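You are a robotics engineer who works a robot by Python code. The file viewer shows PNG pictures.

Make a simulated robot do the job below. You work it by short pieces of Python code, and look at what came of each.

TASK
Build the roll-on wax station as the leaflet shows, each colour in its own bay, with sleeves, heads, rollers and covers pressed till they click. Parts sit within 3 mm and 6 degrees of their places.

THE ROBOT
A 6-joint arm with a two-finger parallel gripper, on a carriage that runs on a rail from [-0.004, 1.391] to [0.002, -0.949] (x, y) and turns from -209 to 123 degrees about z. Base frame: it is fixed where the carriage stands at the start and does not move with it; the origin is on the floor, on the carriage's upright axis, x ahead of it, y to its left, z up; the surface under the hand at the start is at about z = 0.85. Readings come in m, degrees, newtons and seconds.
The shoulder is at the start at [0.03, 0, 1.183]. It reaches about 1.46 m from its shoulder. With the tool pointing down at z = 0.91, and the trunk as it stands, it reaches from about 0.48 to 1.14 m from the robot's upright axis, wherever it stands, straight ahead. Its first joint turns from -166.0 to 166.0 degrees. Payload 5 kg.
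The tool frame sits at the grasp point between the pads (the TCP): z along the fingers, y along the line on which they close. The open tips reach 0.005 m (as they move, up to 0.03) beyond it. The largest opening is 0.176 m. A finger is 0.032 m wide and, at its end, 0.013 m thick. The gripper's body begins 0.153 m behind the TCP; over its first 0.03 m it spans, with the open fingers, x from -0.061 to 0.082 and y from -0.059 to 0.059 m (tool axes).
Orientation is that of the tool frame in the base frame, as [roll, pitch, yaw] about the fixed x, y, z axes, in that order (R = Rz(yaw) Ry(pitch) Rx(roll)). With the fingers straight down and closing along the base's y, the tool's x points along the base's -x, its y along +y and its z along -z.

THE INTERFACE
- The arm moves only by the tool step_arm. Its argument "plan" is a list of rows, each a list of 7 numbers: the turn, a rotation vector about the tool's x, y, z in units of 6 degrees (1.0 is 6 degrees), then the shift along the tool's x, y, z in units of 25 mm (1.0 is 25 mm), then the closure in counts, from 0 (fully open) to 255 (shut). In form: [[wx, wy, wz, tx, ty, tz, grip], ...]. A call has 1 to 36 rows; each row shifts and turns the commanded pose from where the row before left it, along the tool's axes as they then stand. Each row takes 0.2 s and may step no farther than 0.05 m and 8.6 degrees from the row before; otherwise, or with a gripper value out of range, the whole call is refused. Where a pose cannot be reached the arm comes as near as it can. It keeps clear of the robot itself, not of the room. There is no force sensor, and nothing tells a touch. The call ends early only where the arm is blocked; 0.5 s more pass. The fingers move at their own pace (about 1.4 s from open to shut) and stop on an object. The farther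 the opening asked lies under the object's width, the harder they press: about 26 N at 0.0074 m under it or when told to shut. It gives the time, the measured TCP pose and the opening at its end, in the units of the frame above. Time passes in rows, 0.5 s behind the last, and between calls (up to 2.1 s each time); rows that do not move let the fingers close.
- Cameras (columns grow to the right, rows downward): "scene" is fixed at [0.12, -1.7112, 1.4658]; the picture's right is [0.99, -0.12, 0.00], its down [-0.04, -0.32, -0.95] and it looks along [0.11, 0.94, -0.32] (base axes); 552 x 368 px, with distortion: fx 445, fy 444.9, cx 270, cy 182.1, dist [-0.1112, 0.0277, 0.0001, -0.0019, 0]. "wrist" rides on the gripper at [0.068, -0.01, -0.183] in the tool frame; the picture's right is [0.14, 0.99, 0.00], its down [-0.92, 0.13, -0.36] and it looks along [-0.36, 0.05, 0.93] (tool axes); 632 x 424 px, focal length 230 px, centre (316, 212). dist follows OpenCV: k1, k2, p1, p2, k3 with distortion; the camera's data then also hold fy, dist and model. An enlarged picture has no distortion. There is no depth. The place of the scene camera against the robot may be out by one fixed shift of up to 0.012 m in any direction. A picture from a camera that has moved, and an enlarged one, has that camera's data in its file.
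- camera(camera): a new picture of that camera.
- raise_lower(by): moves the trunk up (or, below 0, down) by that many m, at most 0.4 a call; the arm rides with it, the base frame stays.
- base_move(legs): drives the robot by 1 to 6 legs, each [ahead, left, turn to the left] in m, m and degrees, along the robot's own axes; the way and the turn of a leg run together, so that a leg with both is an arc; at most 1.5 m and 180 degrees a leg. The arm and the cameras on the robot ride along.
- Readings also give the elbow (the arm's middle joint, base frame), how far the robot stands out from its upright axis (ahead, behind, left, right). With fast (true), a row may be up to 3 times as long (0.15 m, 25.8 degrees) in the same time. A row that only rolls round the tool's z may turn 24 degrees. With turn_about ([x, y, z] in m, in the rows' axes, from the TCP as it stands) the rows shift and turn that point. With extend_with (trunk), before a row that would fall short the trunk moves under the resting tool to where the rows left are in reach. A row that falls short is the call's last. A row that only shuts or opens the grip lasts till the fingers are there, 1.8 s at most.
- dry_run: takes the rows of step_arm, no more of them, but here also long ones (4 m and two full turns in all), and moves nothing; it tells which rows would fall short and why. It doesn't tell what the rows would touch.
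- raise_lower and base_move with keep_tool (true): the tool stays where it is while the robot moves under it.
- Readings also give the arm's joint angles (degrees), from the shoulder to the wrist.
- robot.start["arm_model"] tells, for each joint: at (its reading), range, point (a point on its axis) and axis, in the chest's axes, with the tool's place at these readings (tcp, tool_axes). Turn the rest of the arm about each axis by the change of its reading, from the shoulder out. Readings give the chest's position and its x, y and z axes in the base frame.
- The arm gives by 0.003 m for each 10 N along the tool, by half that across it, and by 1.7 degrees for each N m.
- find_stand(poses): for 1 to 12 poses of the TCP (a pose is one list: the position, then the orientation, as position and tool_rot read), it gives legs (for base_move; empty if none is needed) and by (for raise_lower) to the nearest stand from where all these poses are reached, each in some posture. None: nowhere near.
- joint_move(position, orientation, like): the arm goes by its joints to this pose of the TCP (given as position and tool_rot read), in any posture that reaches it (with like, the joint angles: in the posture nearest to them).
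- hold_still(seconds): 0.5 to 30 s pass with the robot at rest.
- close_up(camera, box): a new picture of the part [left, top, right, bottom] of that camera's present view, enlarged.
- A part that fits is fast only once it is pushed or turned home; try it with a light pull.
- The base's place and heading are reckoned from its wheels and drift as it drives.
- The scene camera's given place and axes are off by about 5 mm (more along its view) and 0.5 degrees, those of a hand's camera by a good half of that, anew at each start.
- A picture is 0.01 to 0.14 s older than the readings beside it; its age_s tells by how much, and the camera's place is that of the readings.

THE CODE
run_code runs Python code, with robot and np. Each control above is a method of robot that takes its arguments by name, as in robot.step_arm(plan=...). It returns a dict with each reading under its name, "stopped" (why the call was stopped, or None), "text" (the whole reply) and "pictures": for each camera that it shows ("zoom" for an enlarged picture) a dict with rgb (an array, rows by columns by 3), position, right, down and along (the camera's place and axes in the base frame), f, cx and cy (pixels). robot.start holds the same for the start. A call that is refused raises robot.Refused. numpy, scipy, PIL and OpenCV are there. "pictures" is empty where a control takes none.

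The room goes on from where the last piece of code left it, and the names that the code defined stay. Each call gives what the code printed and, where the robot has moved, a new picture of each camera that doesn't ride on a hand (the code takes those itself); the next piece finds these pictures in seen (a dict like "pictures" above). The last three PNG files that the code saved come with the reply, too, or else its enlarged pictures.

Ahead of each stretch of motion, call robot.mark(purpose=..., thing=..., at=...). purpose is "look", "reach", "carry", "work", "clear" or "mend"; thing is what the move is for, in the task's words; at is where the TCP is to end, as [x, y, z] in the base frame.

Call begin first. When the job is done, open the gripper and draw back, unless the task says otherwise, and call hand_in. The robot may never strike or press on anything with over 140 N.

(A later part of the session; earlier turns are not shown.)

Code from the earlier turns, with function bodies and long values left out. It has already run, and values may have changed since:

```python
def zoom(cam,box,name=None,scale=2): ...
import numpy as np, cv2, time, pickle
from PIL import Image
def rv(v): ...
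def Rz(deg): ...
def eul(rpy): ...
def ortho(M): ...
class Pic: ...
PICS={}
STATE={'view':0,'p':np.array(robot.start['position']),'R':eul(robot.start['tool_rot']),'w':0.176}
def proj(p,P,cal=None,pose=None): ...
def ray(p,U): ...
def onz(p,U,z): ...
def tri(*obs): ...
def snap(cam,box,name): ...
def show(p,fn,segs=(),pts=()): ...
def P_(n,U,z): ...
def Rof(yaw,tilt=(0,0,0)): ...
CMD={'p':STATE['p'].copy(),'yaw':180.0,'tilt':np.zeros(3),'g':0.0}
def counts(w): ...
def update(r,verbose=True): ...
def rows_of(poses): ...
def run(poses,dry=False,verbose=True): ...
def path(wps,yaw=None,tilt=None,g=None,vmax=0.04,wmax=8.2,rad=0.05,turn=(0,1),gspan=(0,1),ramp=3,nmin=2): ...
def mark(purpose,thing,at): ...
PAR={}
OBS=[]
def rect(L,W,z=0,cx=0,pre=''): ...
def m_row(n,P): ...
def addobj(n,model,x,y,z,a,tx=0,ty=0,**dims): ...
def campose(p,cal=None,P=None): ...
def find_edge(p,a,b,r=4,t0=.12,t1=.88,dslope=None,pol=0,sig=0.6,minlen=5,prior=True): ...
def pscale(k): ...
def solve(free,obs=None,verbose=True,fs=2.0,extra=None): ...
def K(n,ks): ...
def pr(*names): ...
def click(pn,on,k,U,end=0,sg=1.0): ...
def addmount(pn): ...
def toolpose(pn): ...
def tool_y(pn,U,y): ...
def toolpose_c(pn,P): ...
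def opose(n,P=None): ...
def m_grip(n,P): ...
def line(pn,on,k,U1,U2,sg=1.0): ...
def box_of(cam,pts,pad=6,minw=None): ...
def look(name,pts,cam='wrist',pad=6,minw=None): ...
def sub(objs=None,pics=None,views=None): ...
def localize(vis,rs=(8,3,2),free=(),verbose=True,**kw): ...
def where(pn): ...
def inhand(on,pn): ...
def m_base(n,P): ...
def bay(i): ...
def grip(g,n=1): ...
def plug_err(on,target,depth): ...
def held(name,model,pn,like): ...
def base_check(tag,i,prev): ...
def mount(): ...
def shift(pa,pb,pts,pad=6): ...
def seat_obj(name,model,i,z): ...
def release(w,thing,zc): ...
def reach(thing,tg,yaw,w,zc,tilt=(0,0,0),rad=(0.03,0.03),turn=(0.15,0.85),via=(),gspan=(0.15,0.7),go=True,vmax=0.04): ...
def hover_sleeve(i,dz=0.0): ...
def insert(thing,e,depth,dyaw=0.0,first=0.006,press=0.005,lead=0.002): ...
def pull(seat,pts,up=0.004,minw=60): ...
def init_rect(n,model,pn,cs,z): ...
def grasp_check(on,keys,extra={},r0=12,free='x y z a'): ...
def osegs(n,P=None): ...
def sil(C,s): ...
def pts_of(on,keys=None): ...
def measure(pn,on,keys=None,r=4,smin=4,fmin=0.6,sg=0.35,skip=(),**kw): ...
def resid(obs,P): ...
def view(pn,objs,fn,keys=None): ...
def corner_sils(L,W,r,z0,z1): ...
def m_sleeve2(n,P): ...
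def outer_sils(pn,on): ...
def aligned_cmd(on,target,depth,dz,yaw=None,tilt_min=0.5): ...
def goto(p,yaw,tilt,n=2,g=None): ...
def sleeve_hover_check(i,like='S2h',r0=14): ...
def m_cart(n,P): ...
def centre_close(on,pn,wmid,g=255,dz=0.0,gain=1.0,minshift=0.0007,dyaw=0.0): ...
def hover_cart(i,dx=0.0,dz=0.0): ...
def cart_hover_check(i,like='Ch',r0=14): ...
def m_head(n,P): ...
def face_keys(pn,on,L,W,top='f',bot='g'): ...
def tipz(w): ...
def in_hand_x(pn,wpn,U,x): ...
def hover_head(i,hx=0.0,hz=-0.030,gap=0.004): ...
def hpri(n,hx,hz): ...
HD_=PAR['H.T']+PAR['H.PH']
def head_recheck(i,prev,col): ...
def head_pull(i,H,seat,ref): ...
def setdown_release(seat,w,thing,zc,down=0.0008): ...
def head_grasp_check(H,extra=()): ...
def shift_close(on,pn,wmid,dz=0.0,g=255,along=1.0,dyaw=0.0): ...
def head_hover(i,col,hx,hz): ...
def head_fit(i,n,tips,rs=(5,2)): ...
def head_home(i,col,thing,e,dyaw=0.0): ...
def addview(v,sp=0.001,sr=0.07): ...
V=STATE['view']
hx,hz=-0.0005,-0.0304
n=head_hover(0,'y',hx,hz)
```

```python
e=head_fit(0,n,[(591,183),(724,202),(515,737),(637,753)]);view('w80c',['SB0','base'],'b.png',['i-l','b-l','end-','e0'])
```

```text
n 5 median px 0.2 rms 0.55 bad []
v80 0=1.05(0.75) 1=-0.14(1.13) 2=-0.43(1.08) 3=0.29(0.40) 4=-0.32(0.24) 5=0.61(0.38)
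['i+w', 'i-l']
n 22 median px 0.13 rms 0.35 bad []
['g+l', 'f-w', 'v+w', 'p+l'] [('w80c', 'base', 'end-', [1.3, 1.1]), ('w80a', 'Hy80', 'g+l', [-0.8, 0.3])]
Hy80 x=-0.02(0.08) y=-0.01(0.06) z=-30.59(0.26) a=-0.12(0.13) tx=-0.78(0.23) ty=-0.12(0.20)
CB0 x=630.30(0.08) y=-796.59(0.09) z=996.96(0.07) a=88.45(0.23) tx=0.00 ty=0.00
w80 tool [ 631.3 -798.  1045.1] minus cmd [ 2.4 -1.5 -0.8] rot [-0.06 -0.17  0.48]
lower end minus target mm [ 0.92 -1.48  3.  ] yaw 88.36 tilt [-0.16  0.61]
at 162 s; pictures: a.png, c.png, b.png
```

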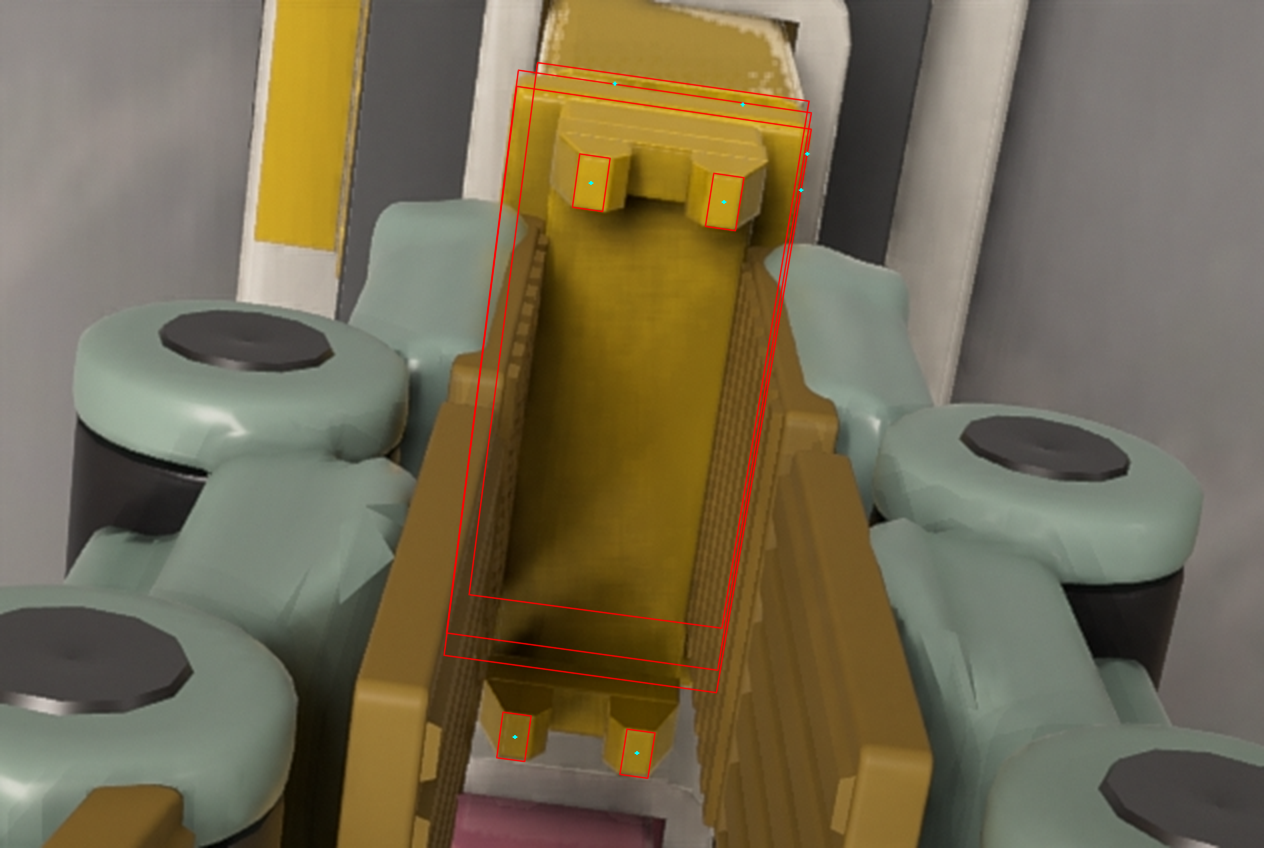

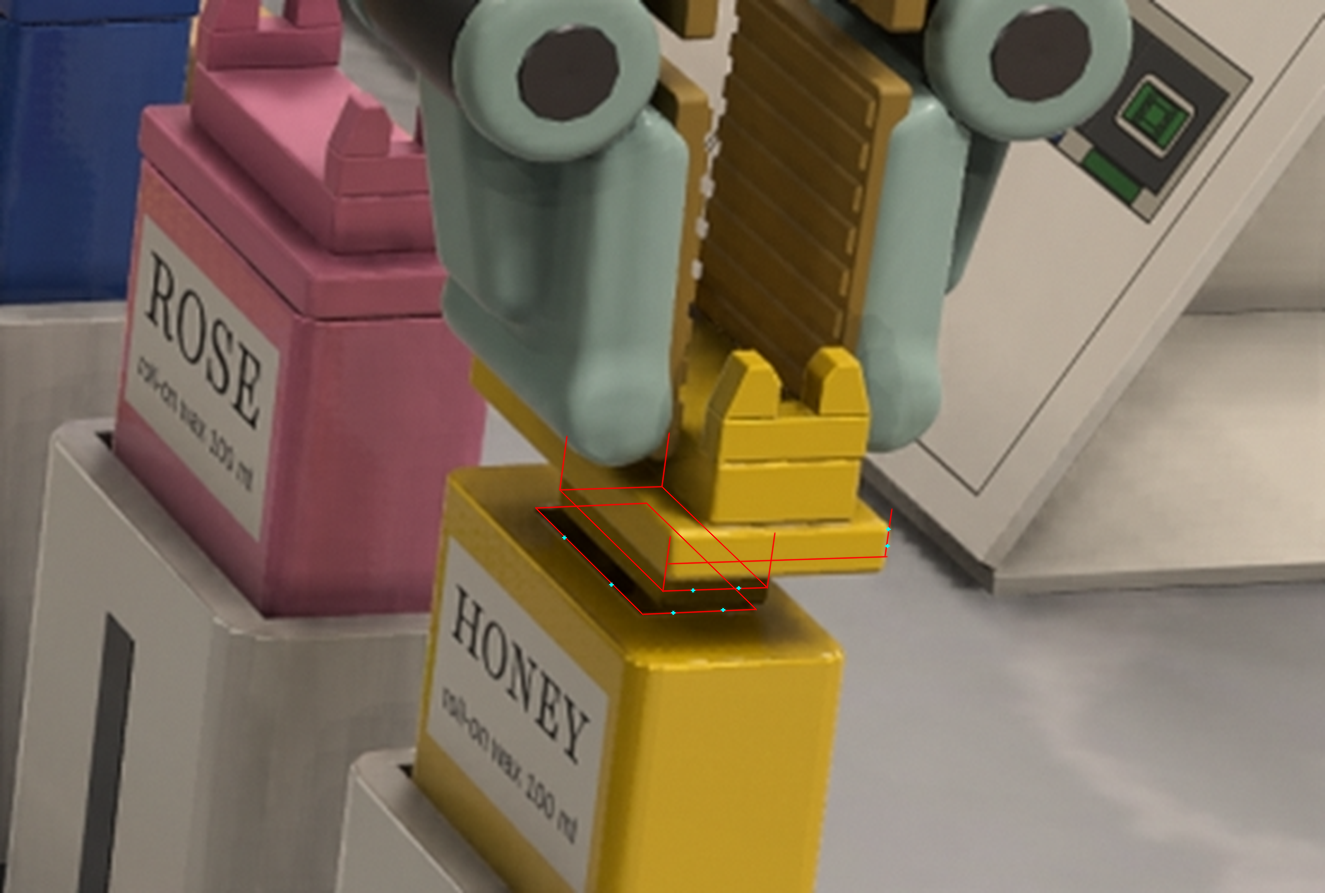

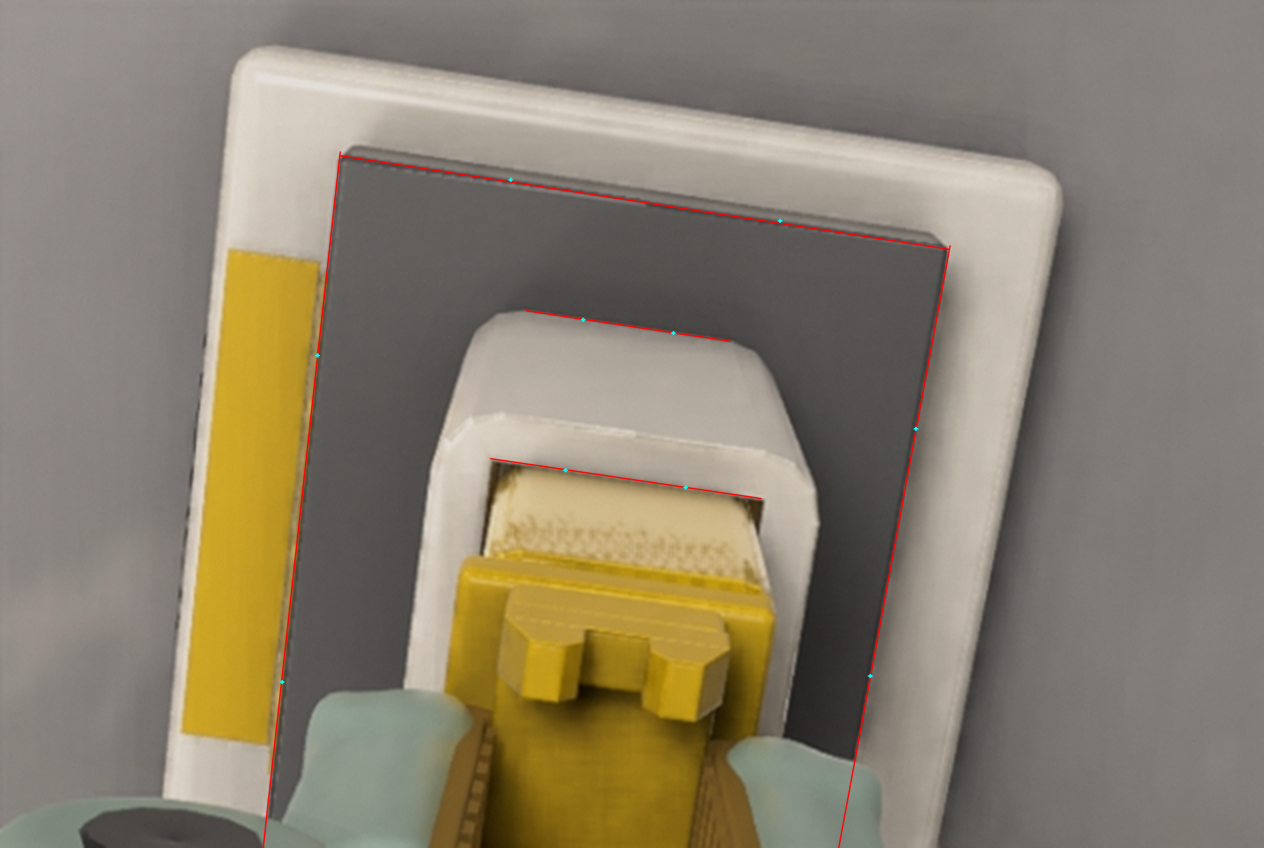

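```python
sn='s80a';OBS[:]=[o for o in OBS if not(o['p']==sn and o['o']==n)]
line(sn,n,'g+l',(700,578.5),(860,572.5))
ob=lambda:sub(views=[80])+sub(pics=[sn])+[o for o in sub(['CB0']) if PICS[o['p']].view!=80 and o['p']!=sn and o['k'][0]=='i']
solve(addview(80)+K(n,'x y z a tx ty'),ob())
print(measure(sn,n,['g+l','p+l','q+w','q+l','v+w'],r=1.5,smin=1.5,minlen=4))
o_=ob();res=solve(addview(80)+K(n,'x y z a tx ty'),o_);print([(o['p'],o['o'],o['k'],np.round(x,1).tolist()) for o,x in zip(o_,res) if np.abs(x).max()>0.8])
pr(n);where('w80');e=plug_err(n,opose('CB0')[0],HD_);view(sn,[n,'CB0'],'c.png',['g+l','f+l','p','q','i','v+w','t']);view('w80a',[n,'CB0'],'a.png',['f','g','t','o'])
```

```text
n 21 median px 0.19 rms 0.39 bad []
['g+l', 'p+l', 'q+l']
n 23 median px 0.21 rms 0.38 bad []
[('w80c', 'base', 'end-', [1.0, 0.8]), ('s80a', 'Hy80', 'g+l', [1.0, -0.6])]
Hy80 x=-0.20(0.09) y=-0.05(0.06) z=-31.18(0.29) a=-0.14(0.13) tx=-0.77(0.21) ty=-0.09(0.19)
w80 tool [ 631.3 -797.8 1044.1] minus cmd [ 2.4 -1.3 -1.9] rot [-0.08 -0.17  0.49]
lower end minus target mm [ 0.89 -1.12  1.34] yaw 88.34 tilt [-0.14  0.61]
at 162 s; pictures: c.png, a.png
```

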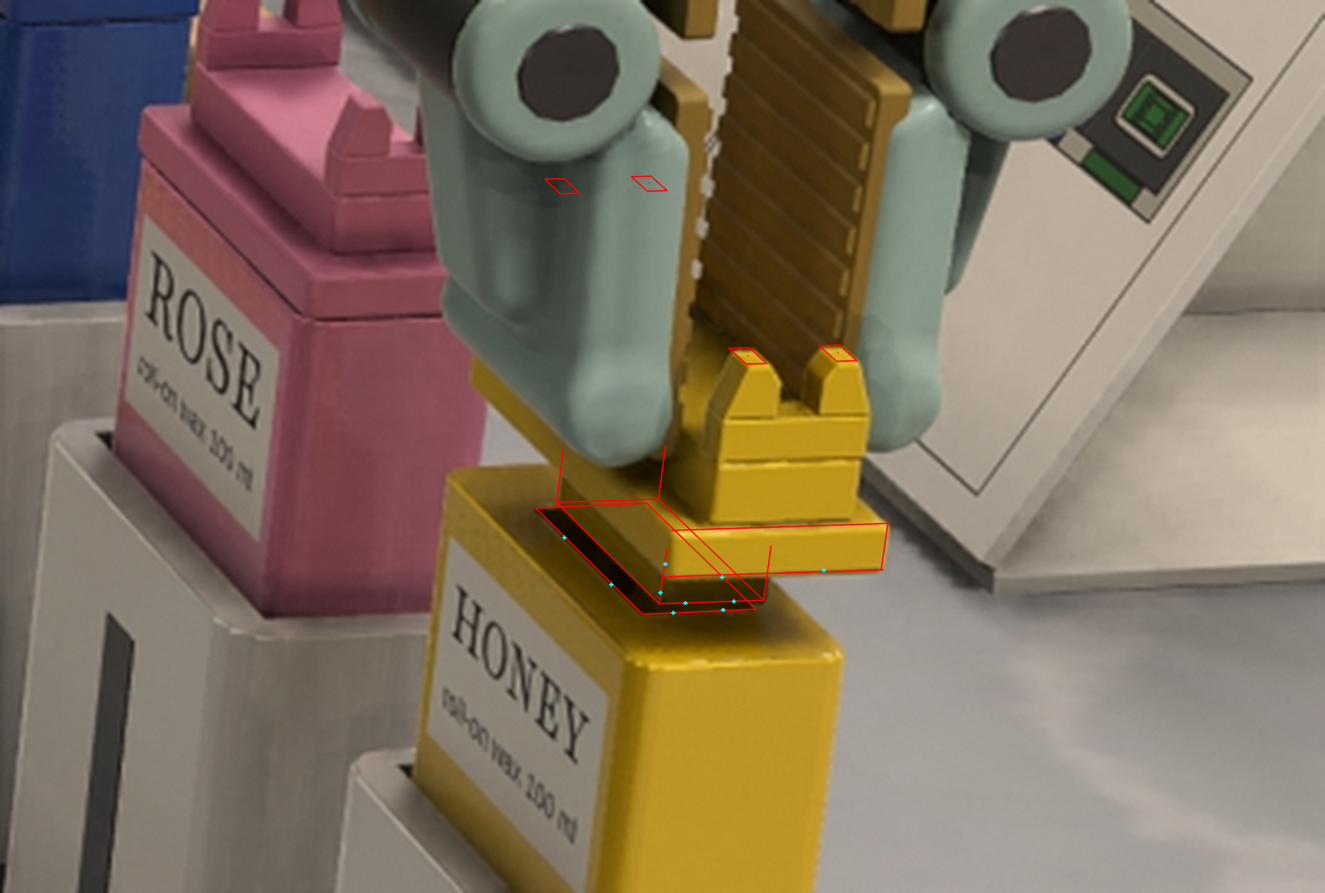

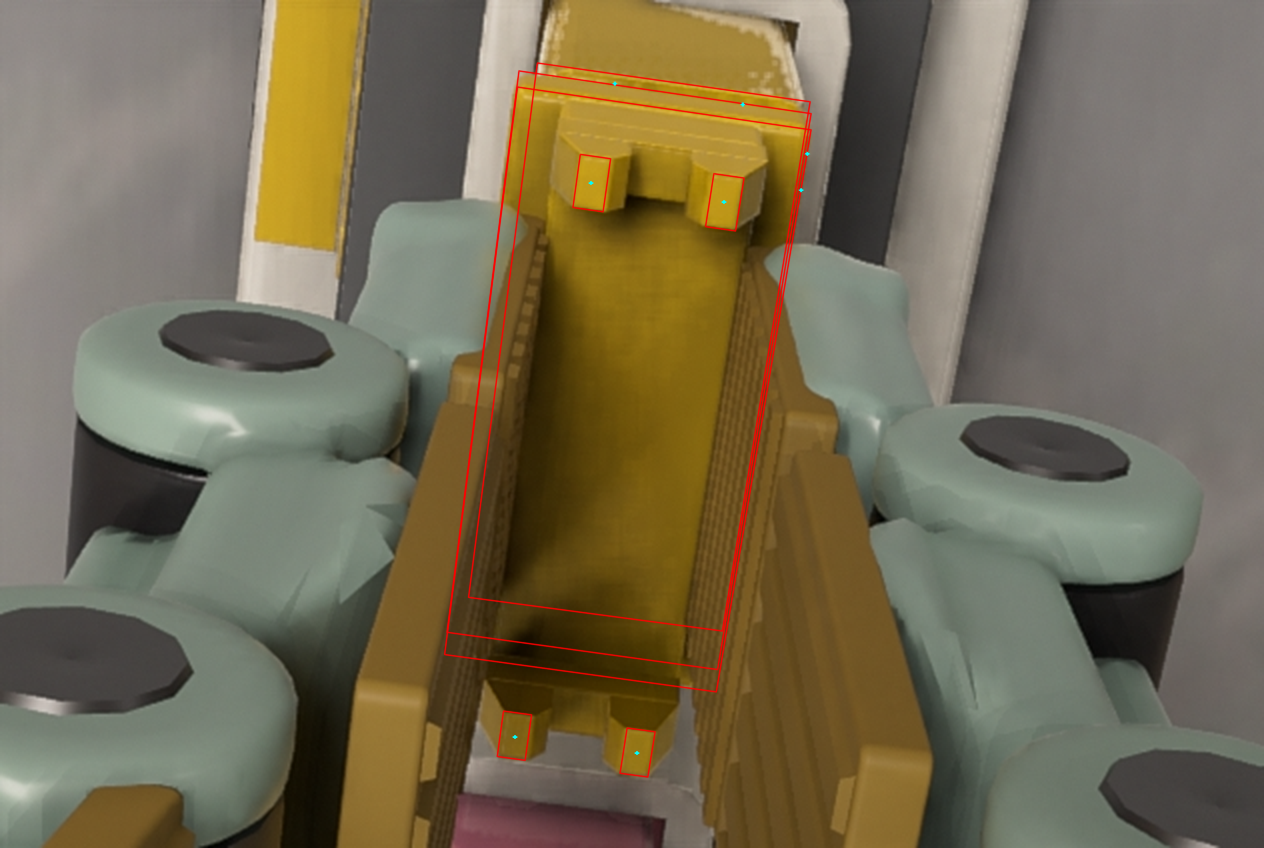

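```python
def insert(thing,e,depth,dyaw=0.0,first=0.006,press=0.005,lead=0.002):
    """e: lower end minus mouth; depth: way from the mouth to the seat"""
    mouth=CMD['p']-e;seat=mouth-[0,0,depth];mark('work',thing,seat)
    a=mouth+[0,0,min(lead,e[2]*0.9)];y=CMD['yaw']+dyaw
    pl=[(a,y,CMD['tilt'].copy(),CMD['g'])];z1=mouth[2]-min(first,depth)
    if e[2]<0.0022: a=a-[0,0,0.0004];pl.append((a,y,CMD['tilt'].copy(),CMD['g']))
    k=max(2,int(np.ceil((a[2]-z1)/0.003)))
    pl+=[(np.r_[a[:2],z],y,CMD['tilt'].copy(),CMD['g']) for z in np.linspace(a[2],z1,k+1)[1:]]
    run(pl)
    if STATE['p'][2]-CMD['p'][2]>0.0033: print('HELD UP');return seat,False
    if press is not None: run(path([seat-[0,0,press]],vmax=0.005 if depth<0.03 else 0.015,ramp=2))
    return seat,True
seat=head_home(0,'y','yellow head',e)
```

```text
v81 t=162.8 stopped: None pos [ 0.6307 -0.7967  1.0399] meas-cmd mm [ 2.7 -1.3  0.3] rot err [-0.  -0.1  0.5] w 0.016 j [53.0, 53.9, 0.0, 61.0, 0.0, 65.1, -141.5] chest [0.0008, 0.0007, 1.1839]
v82 t=163.7 stopped: None pos [ 0.63   -0.7963  1.0333] meas-cmd mm [ 2.  -0.9  3.8] rot err [-0.01 -0.2   0.5 ] w 0.016 j [53.0, 54.1, 0.0, 61.2, 0.1, 64.5, -141.6] chest [0.0006, 0.001, 1.1838]
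v83 t=164.8 stopped: None pos [ 0.6313 -0.7969  1.0378] meas-cmd mm [ 3.3 -1.5 -1.2] rot err [-0.  -0.1  0.5] w 0.016 j [52.9, 54.0, 0.0, 61.1, 0.0, 64.8, -141.4] chest [0.001, 0.0005, 1.1838]
head moved (array([0.3 , 2.67]), 0.91) cartridge label moved (array([0.33, 3.76]), 0.91)
at 165 s; pictures: scene, c.png, a.png
```

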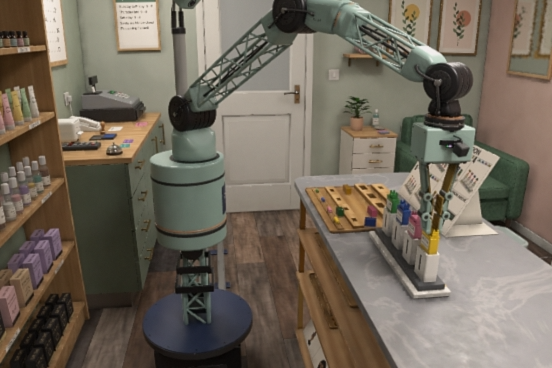

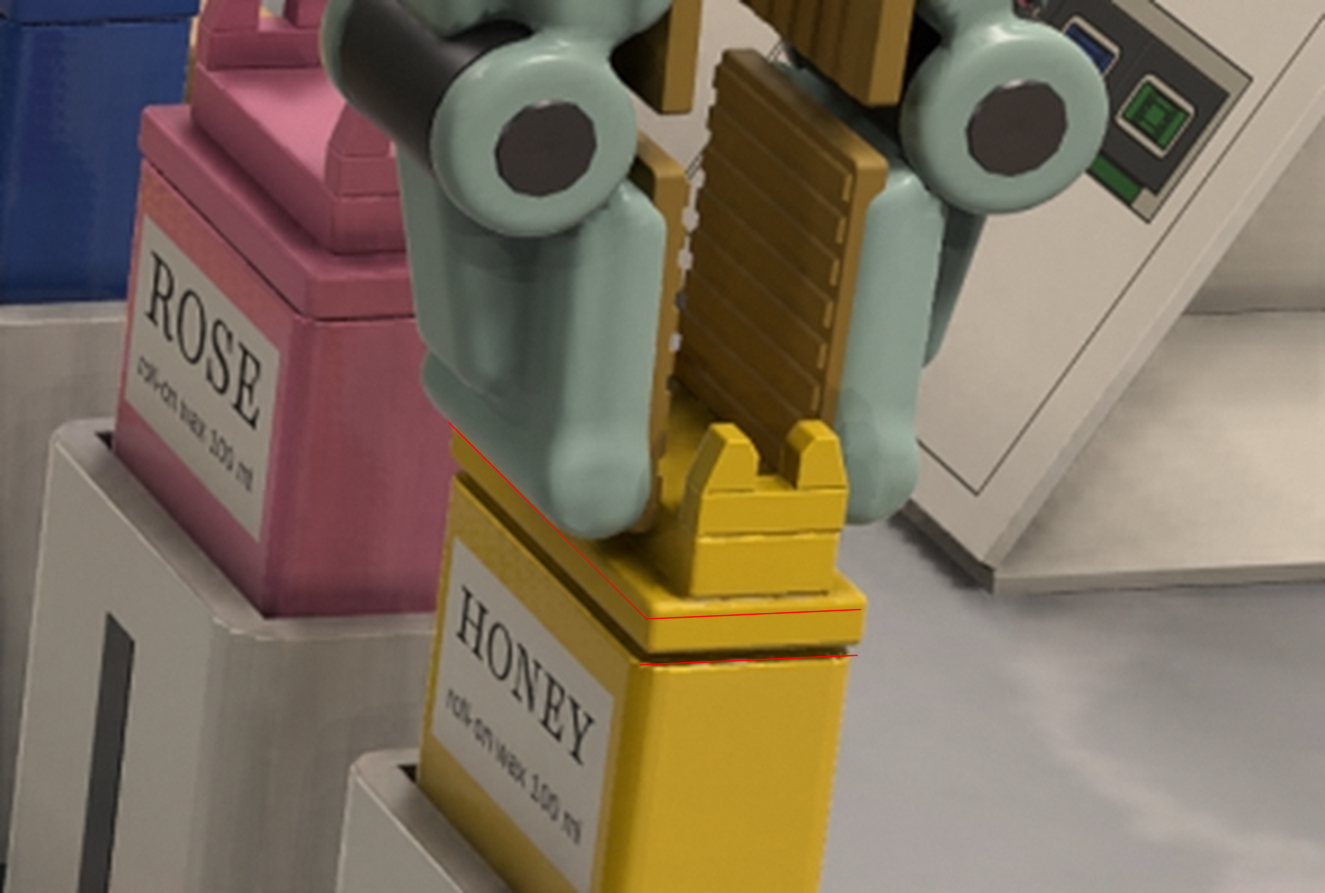

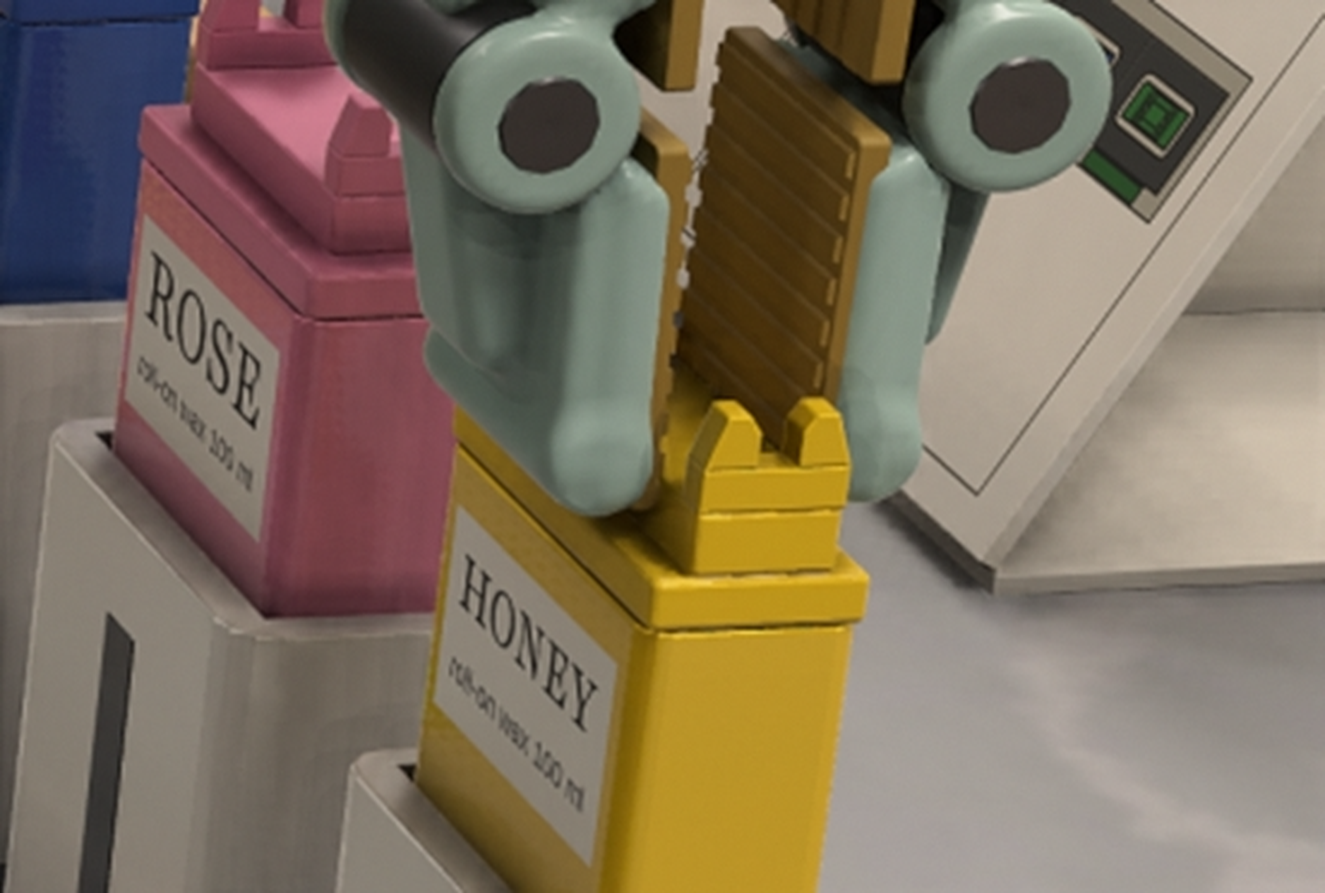

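```python
setdown_release(seat,0.030,'yellow head',1.065,down=0.0012)
V=STATE['view'];sn='s%da'%V
look(sn,np.r_[pts_of('CB0',['o']),[opose('CB0')[0]+[0,0,0.04]]],'scene',minw=56,pad=2);view(sn,['HyB'],'c.png',['f+w','f-l','g-l','t'])
look('w%da'%V,pts_of('HyB',['g','t']));view('w%da'%V,['HyB'],'a.png',['f','t'])
print([k for k in PICS if PICS[k].cam=='scene'])
print({k:round(v*1000,2) for k,v in PAR.items() if k.startswith('H.') or k.startswith('Lb')})
```

```text
v84 t=165.9 stopped: None pos [ 0.6309 -0.7956  1.033 ] meas-cmd mm [ 2.9 -0.2 -1.3] rot err [ 0.1 -0.1  0.5] w 0.0301 j [53.0, 54.2, 0.0, 61.2, 0.1, 64.6, -141.5] chest [0.0009, 0.0006, 1.1838]
['s0a', 's0b', 's0c', 's0d', 's0g', 's0e', 's1a', 's1b', 's1c', 's1d', 's2a', 's4a', 's4b', 's5b', 's7b', 's8b', 's12b', 'sp14a', 'sp14b', 's19b', 's20b', 'sp22a', 'sp22b', 's27b', 'sp29a', 'sp29b', 'sCg', 'sCb', 'sCp', 's34a', 's34b', 's36a', 's37a', 'sC3', 's40a', 's42a', 'sC2', 's46a', 's48a', 's52a', 's54a', 'sHgp', 'sHby', 's56a', 's58a', 's59a', 'sHg1', 's62p', 's64a', 's66a', 'sHb1', 's69p', 's71a', 's73a', 'sHp1', 's76p', 's78a', 's79a', 's80a', 'sHy1', 's83p', 's84a']
{'H.L': np.float64(49.84), 'H.W': np.float64(23.91), 'H.T': np.float64(5.45), 'H.Wb': np.float64(15.3), 'H.Hb': np.float64(6.84), 'H.PH': np.float64(9.15), 'H.PL': np.float64(25.45), 'H.PW': np.float64(11.55), 'H.Ht': np.float64(18.53), 'H.Hs': 12.0, 'H.Tf': 4.0, 'H.yo': np.float64(6.03), 'H.yi': 3.8, 'H.yg': 2.5, 'H.Wf': 16.4, 'Lb.g': 25.0, 'Lb.b': 33.0, 'Lb.p': 41.0, 'Lb.y': 49.0}
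at 166 s; pictures: scene, c.png, a.png
```

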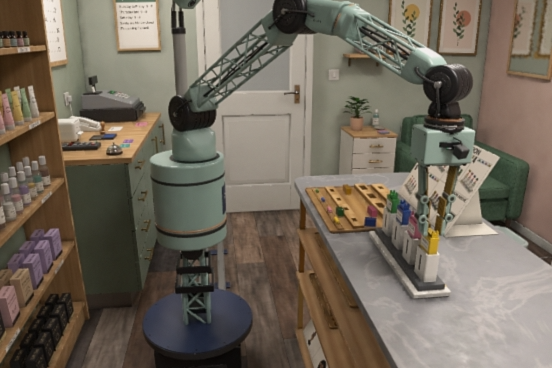

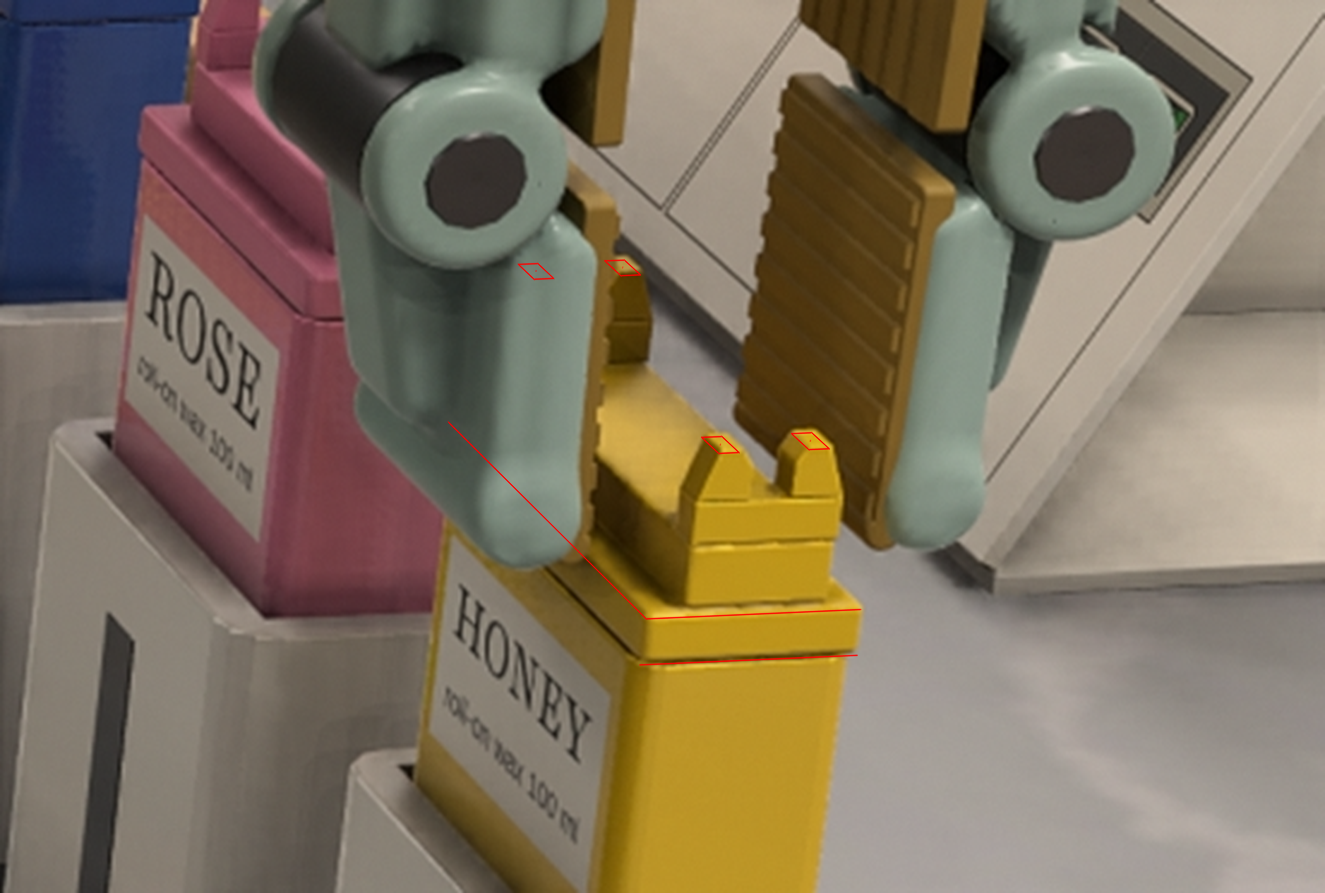

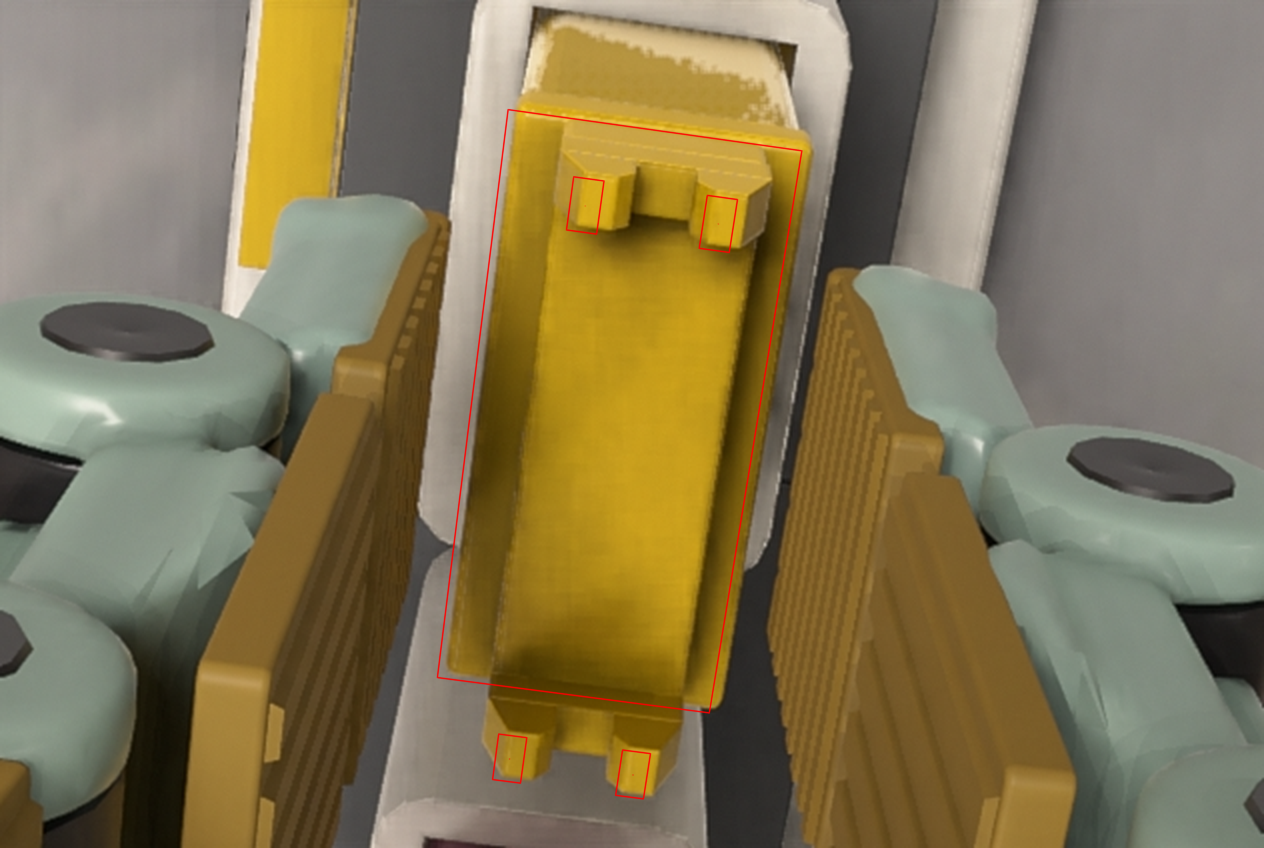

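```python
for k in ['w0d','w0e','w0f','w0fl','w0fr','w0g','w1L','w1R','w1a','w1b','w1c','w1d','w1e','w1f','w1g','w1h','w2a','w2b','w2c','w2d']:
    p=PICS[k];print(k,round(p.f),p.view)
ims=[cv2.resize(PICS[k].rgb,(316,212),interpolation=cv2.INTER_AREA) for k in ['w0d','w0e','w0f','w0fl','w0fr','w0g','w1L','w1R','w1a','w1b','w1c','w1d','w1e','w1f','w1g','w1h']]
Image.fromarray(np.vstack([np.hstack(ims[i*4:i*4+4]) for i in range(4)])).save('a.png')
```

```text
w0d 886 0
w0e 696 0
w0f 938 0
w0fl 1300 0
w0fr 1300 0
w0g 1384 0
w1L 1384 1
w1R 1384 1
w1a 1384 1
w1b 1384 1
w1c 1384 1
w1d 1384 1
w1e 1384 1
w1f 929 1
w1g 1384 1
w1h 975 1
w2a 1170 2
w2b 1495 2
w2c 1233 2
w2d 1494 2
at 166 s; pictures: a.png
```

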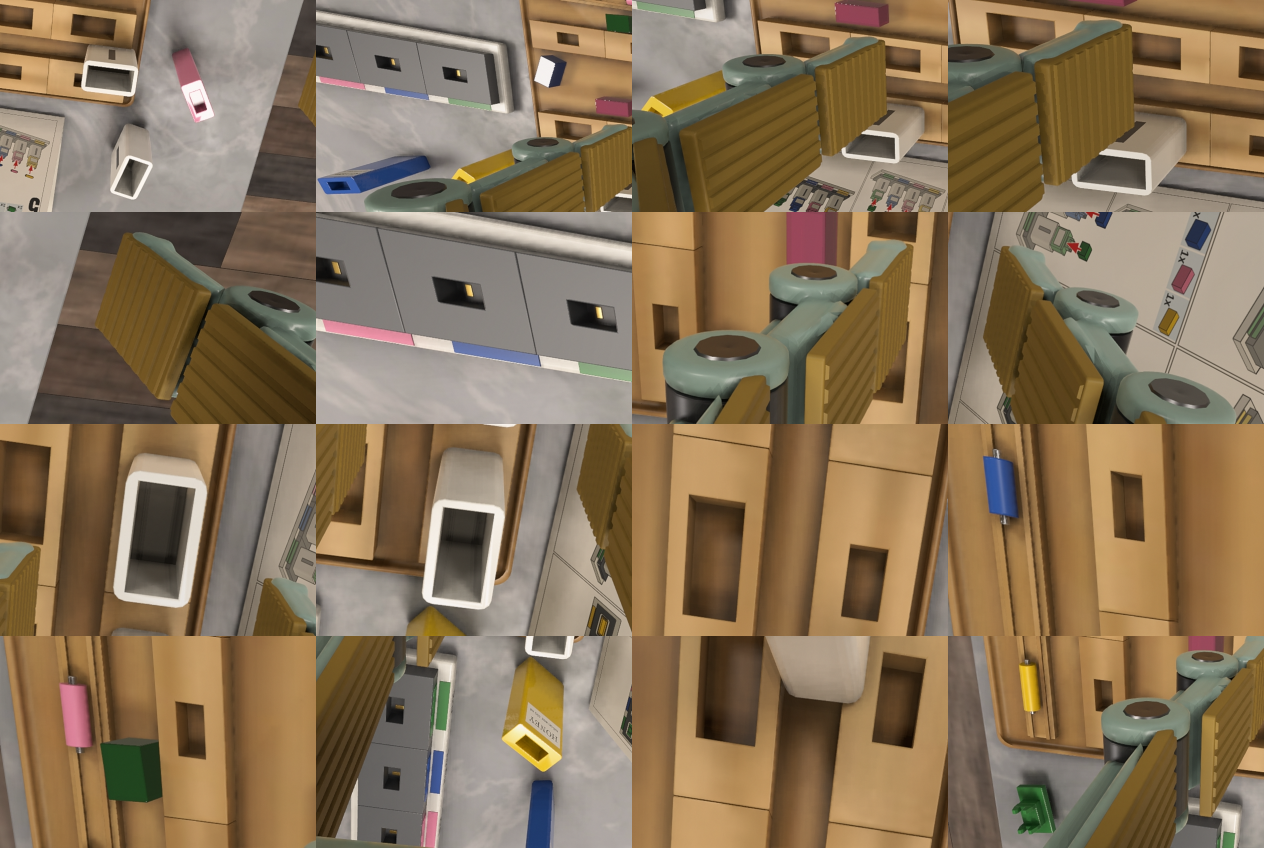

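```python
snap('wrist',None,'w84');show('w84','a.png')
ims=[cv2.resize(PICS[k].rgb,(442,298),interpolation=cv2.INTER_AREA) for k in ['s0a','s0b','s0c','s0d','s0g','s0e','s1a','s1b','s1c']]
Image.fromarray(np.vstack([np.hstack(ims[i*3:i*3+3]) for i in range(3)])).save('b.png')
snap('scene',[300,170,392,236],'s84t');show('s84t','c.png')
```

```text
at 166 s; pictures: a.png, b.png, c.png
```

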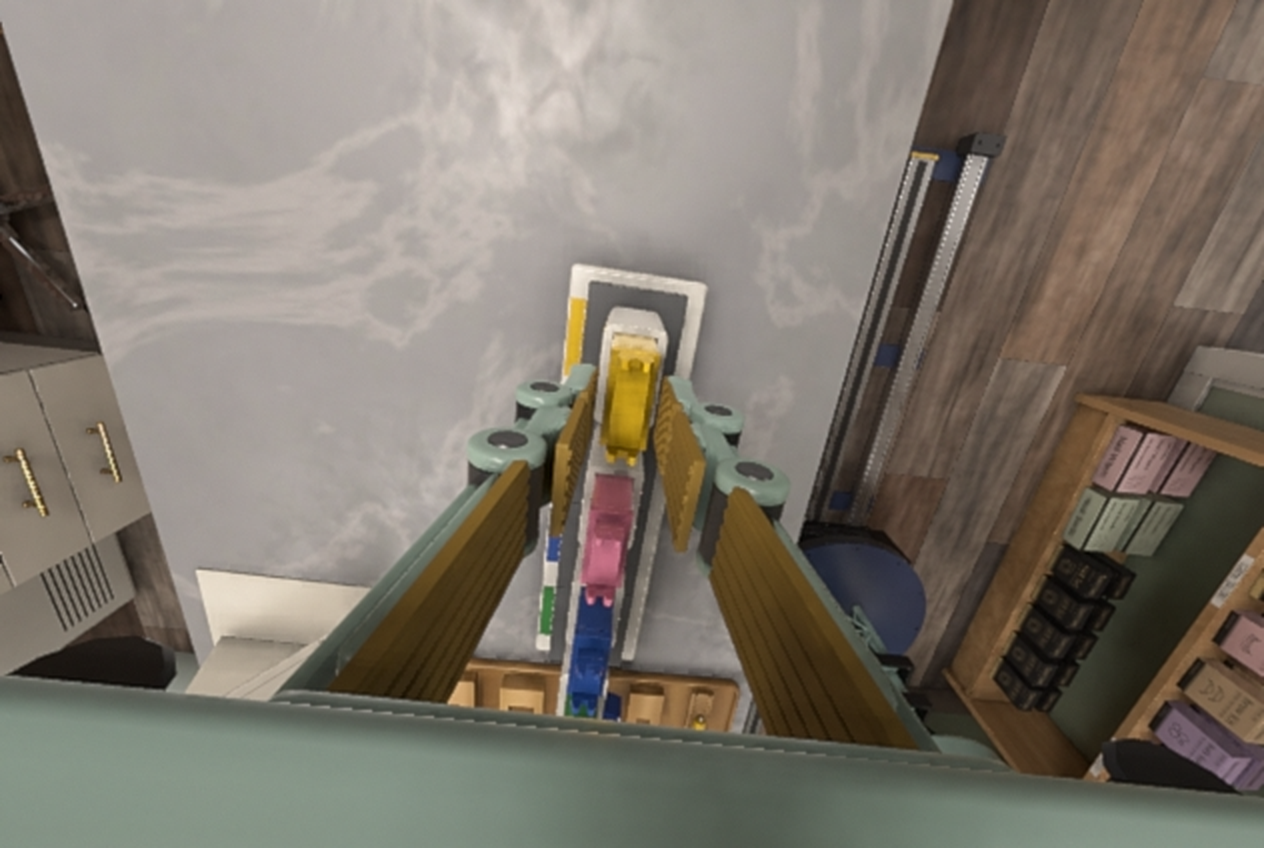

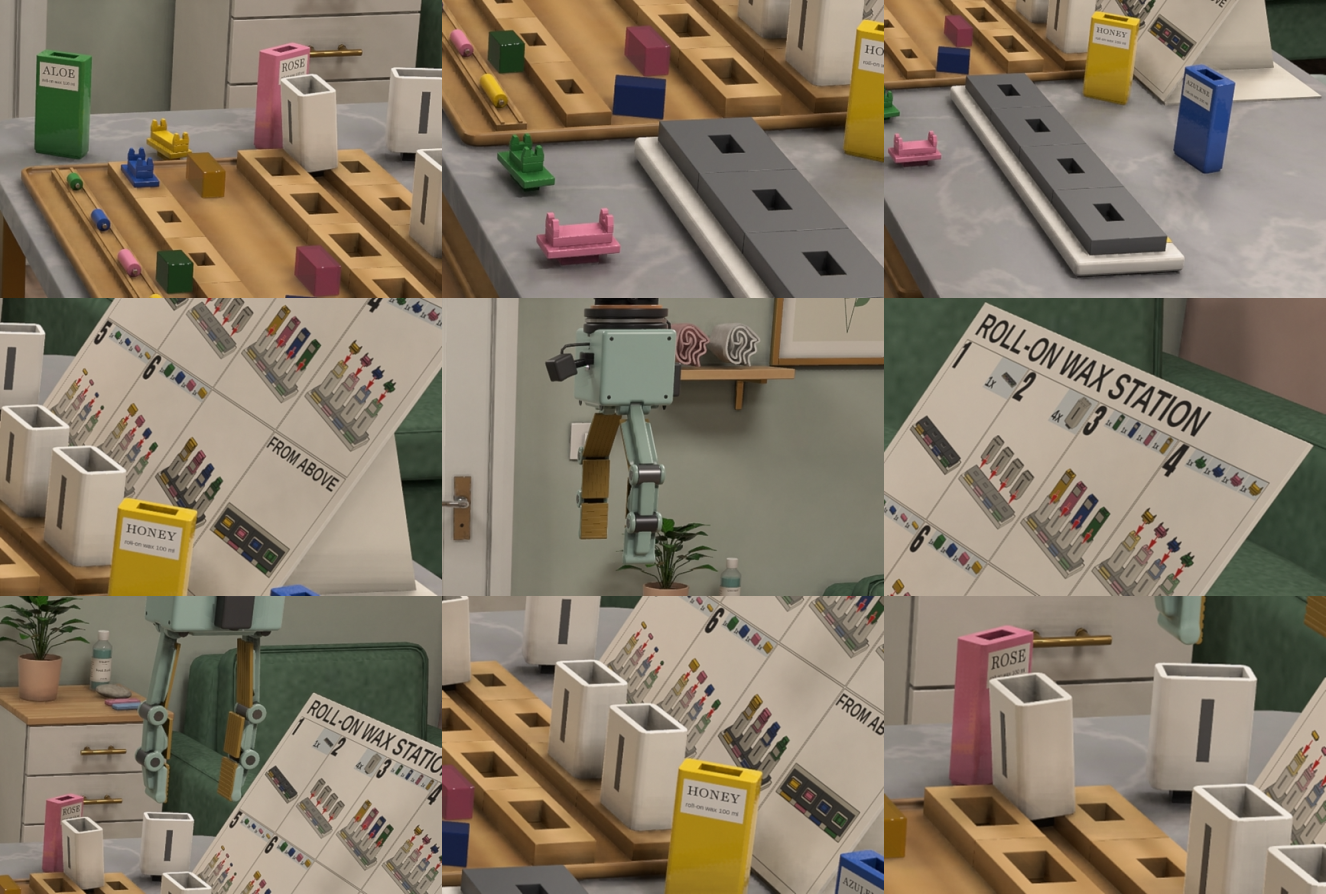

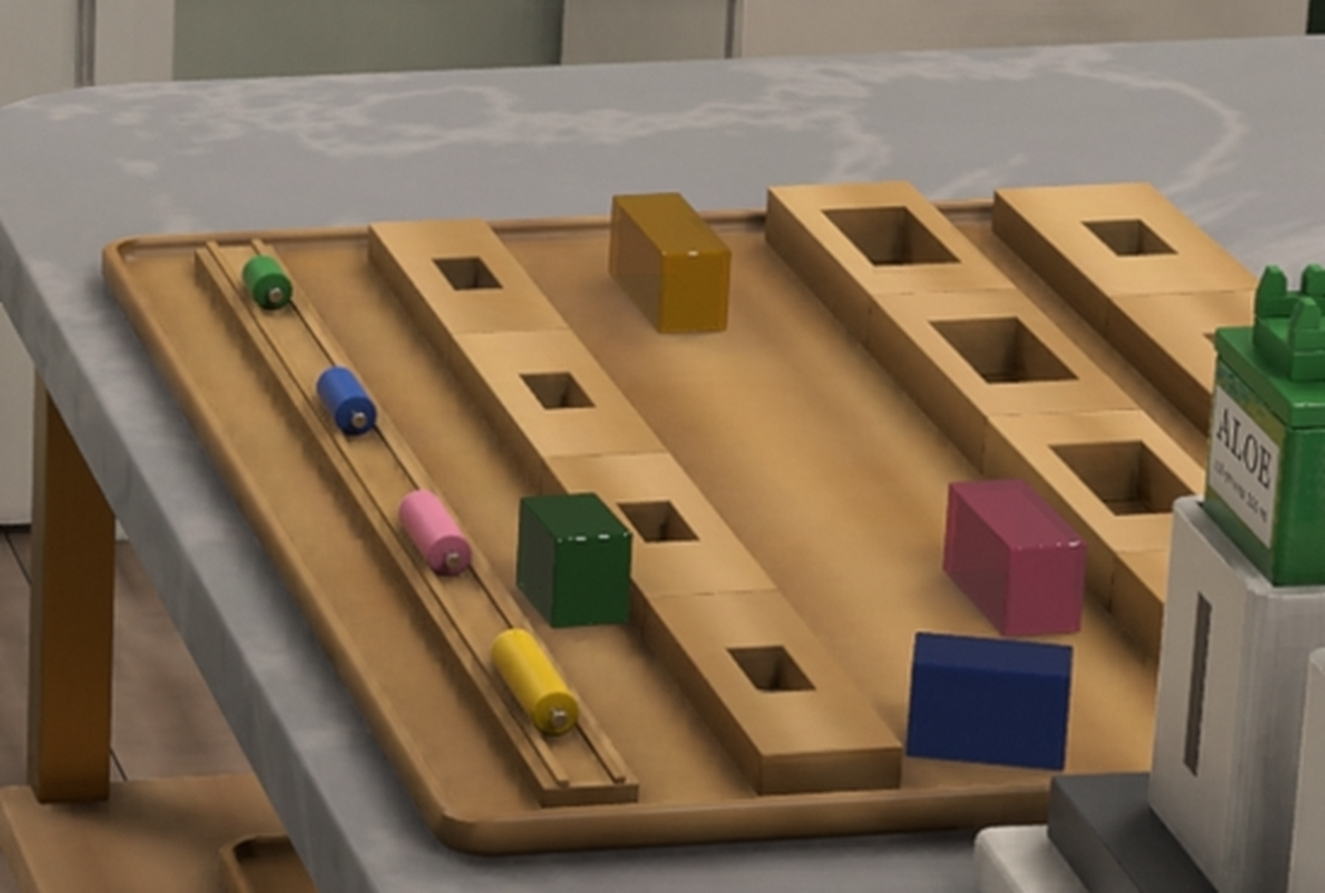

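```python
PAR.update({'R.r':0.006,'R.rp':0.002,'R.lp':0.005,'Lr.g':0.016,'Lr.b':0.024,'Lr.p':0.032,'Lr.y':0.040})
def m_roll(n,P):
    L=P['Lr.'+n[1]]/2;r=P['R.r'];rp=P['R.rp'];lp=P['R.lp'];A=lambda *v:np.array(v,float)
    d={'sl':(A(-L,0,0),A(L,0,0),r),'sr':(A(-L,0,0),A(L,0,0),-r)}
    for s in'+-':
        X=int(s+'1');d['n'+s+'l']=(A(X*L,0,0),A(X*(L+lp),0,0),rp);d['n'+s+'r']=(A(X*L,0,0),A(X*(L+lp),0,0),-rp)
        d['c'+s]=(A(X*(L+lp),0,0),A(X*(L+lp),0,1e-4));d['d'+s]=(A(X*L,0,0),A(X*L,0,1e-4))
        for j in range(24):
            a0,a1=2*np.pi*(j-.5)/24,2*np.pi*(j+.5)/24;c=1/np.cos(np.pi/24)
            d['e%s%02d'%(s,j)]=(A(X*L,r*c*np.sin(a0),r*c*np.cos(a0)),A(X*L,r*c*np.sin(a1),r*c*np.cos(a1)))
        for j in range(12):
            a0,a1=2*np.pi*(j-.5)/12,2*np.pi*(j+.5)/12
            d['k%s%02d'%(s,j)]=(A(X*(L+lp),rp*np.sin(a0),rp*np.cos(a0)),A(X*(L+lp),rp*np.sin(a1),rp*np.cos(a1)))
    return d
print(PAR['rowH.a'],PAR['rowH.x'],PAR['rowH.y'],PAR['rowH.z'])
for c,U in zip('gbpy',[(275,295),(358,419),(452,560),(558,717)]):
    q=onz(PICS['s84t'],U,0.868);print(c,q);addobj('R'+c,m_roll,q[0],q[1]+PAR['Lr.'+c]/2+0.005,0.868,PAR['rowH.a'])
    click('s84t','R'+c,'c-',U,sg=0.6)
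def tiles(items,fn,cols=4,size=(330,280),keys=None,margin=1.25):
    out=[]
    for pn,objs in items:
        p=PICS[pn];objs=[objs] if isinstance(objs,str) else objs;C,R=campose(p)
        segs=[sil(C,s) for o in objs for k,s in osegs(o).items() if keys is None or any(k.startswith(q) for q in keys)]
        uv=proj(p,np.array([x for s in [sil(C,s) for k,s in osegs(objs[0]).items()] for x in s]));c=(uv.min(0)+uv.max(0))/2;ext=(uv.max(0)-uv.min(0))*margin+6
        z=min(size[0]/ext[0],size[1]/ext[1]);M=np.array([[z,0,size[0]/2-z*c[0]+0.5*z-0.5],[0,z,size[1]/2-z*c[1]+0.5*z-0.5]])
        im=cv2.warpAffine(p.rgb,M,size,flags=cv2.INTER_CUBIC);T=lambda u:tuple(int(x) for x in np.round((z*(np.array(u)-c)+np.array(size)/2-0.5)*16))
        for s in segs:
            u=proj(p,np.array(s));cv2.line(im,T(u[0]),T(u[1]),(255,0,0),1,cv2.LINE_AA,4)
        for o in OBS:
            if o['p']==pn and o['o'] in objs:
                for u in np.atleast_2d(o['uv']): cv2.circle(im,T(u),24,(0,255,255),-1,cv2.LINE_AA,4)
        cv2.putText(im,'%s %s z%.1f'%(pn,objs[0],z),(3,14),0,0.45,(255,255,255),1,cv2.LINE_AA);out.append(im)
    while len(out)%cols: out.append(np.zeros_like(out[0]))
    Image.fromarray(np.vstack([np.hstack(out[i:i+cols]) for i in range(0,len(out),cols)])).save(fn)
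LOC={0,1,2,4,10,17,25,32,44,50,56,64,71,78}
def seen_in(on,fmin=600,views=LOC):
    t=opose(on)[0];out=[]
    for n,p in PICS.items():
        if p.cam=='wrist' and p.view in views and p.f>fmin:
            C,Rc=campose(p)
            if (t-C)@Rc[:,2]>0.03:
                uv=proj(p,t[None])[0]
                if 15<uv[0]<p.rgb.shape[1]-15 and 15<uv[1]<p.rgb.shape[0]-15: out.append(n)
    return out
SEEN={c:seen_in('R'+c) for c in'gbpy'};print(SEEN)
items=[(pn,'R'+c) for c in'gbpy' for pn in SEEN[c]+['s84t']]
tiles(items[:12],'a.png');tiles(items[12:24],'b.png')
if len(items)>24: tiles(items[24:36],'c.png')
```

```text
90.122459396436 0.5710465805236496 -0.2327469268326531 0.8686925196087475
g [ 0.5099 -0.0927  0.868 ]
b [ 0.5101 -0.1963  0.868 ]
p [ 0.5102 -0.301   0.868 ]
y [ 0.5107 -0.4039  0.868 ]
{'g': ['w0c', 'w0k', 'w17h', 'w32r', 'w64g', 'w78r', 'w78h'], 'b': ['w0c', 'w0k', 'w1d', 'w17r', 'w32r', 'w64r'], 'p': ['w0b', 'w0j', 'w1e', 'w10c', 'w56r', 'w71r'], 'y': ['w0b', 'w0j', 'w1h', 'w10r', 'w56r', 'w71r']}
at 166 s; pictures: a.png, b.png, c.png
```

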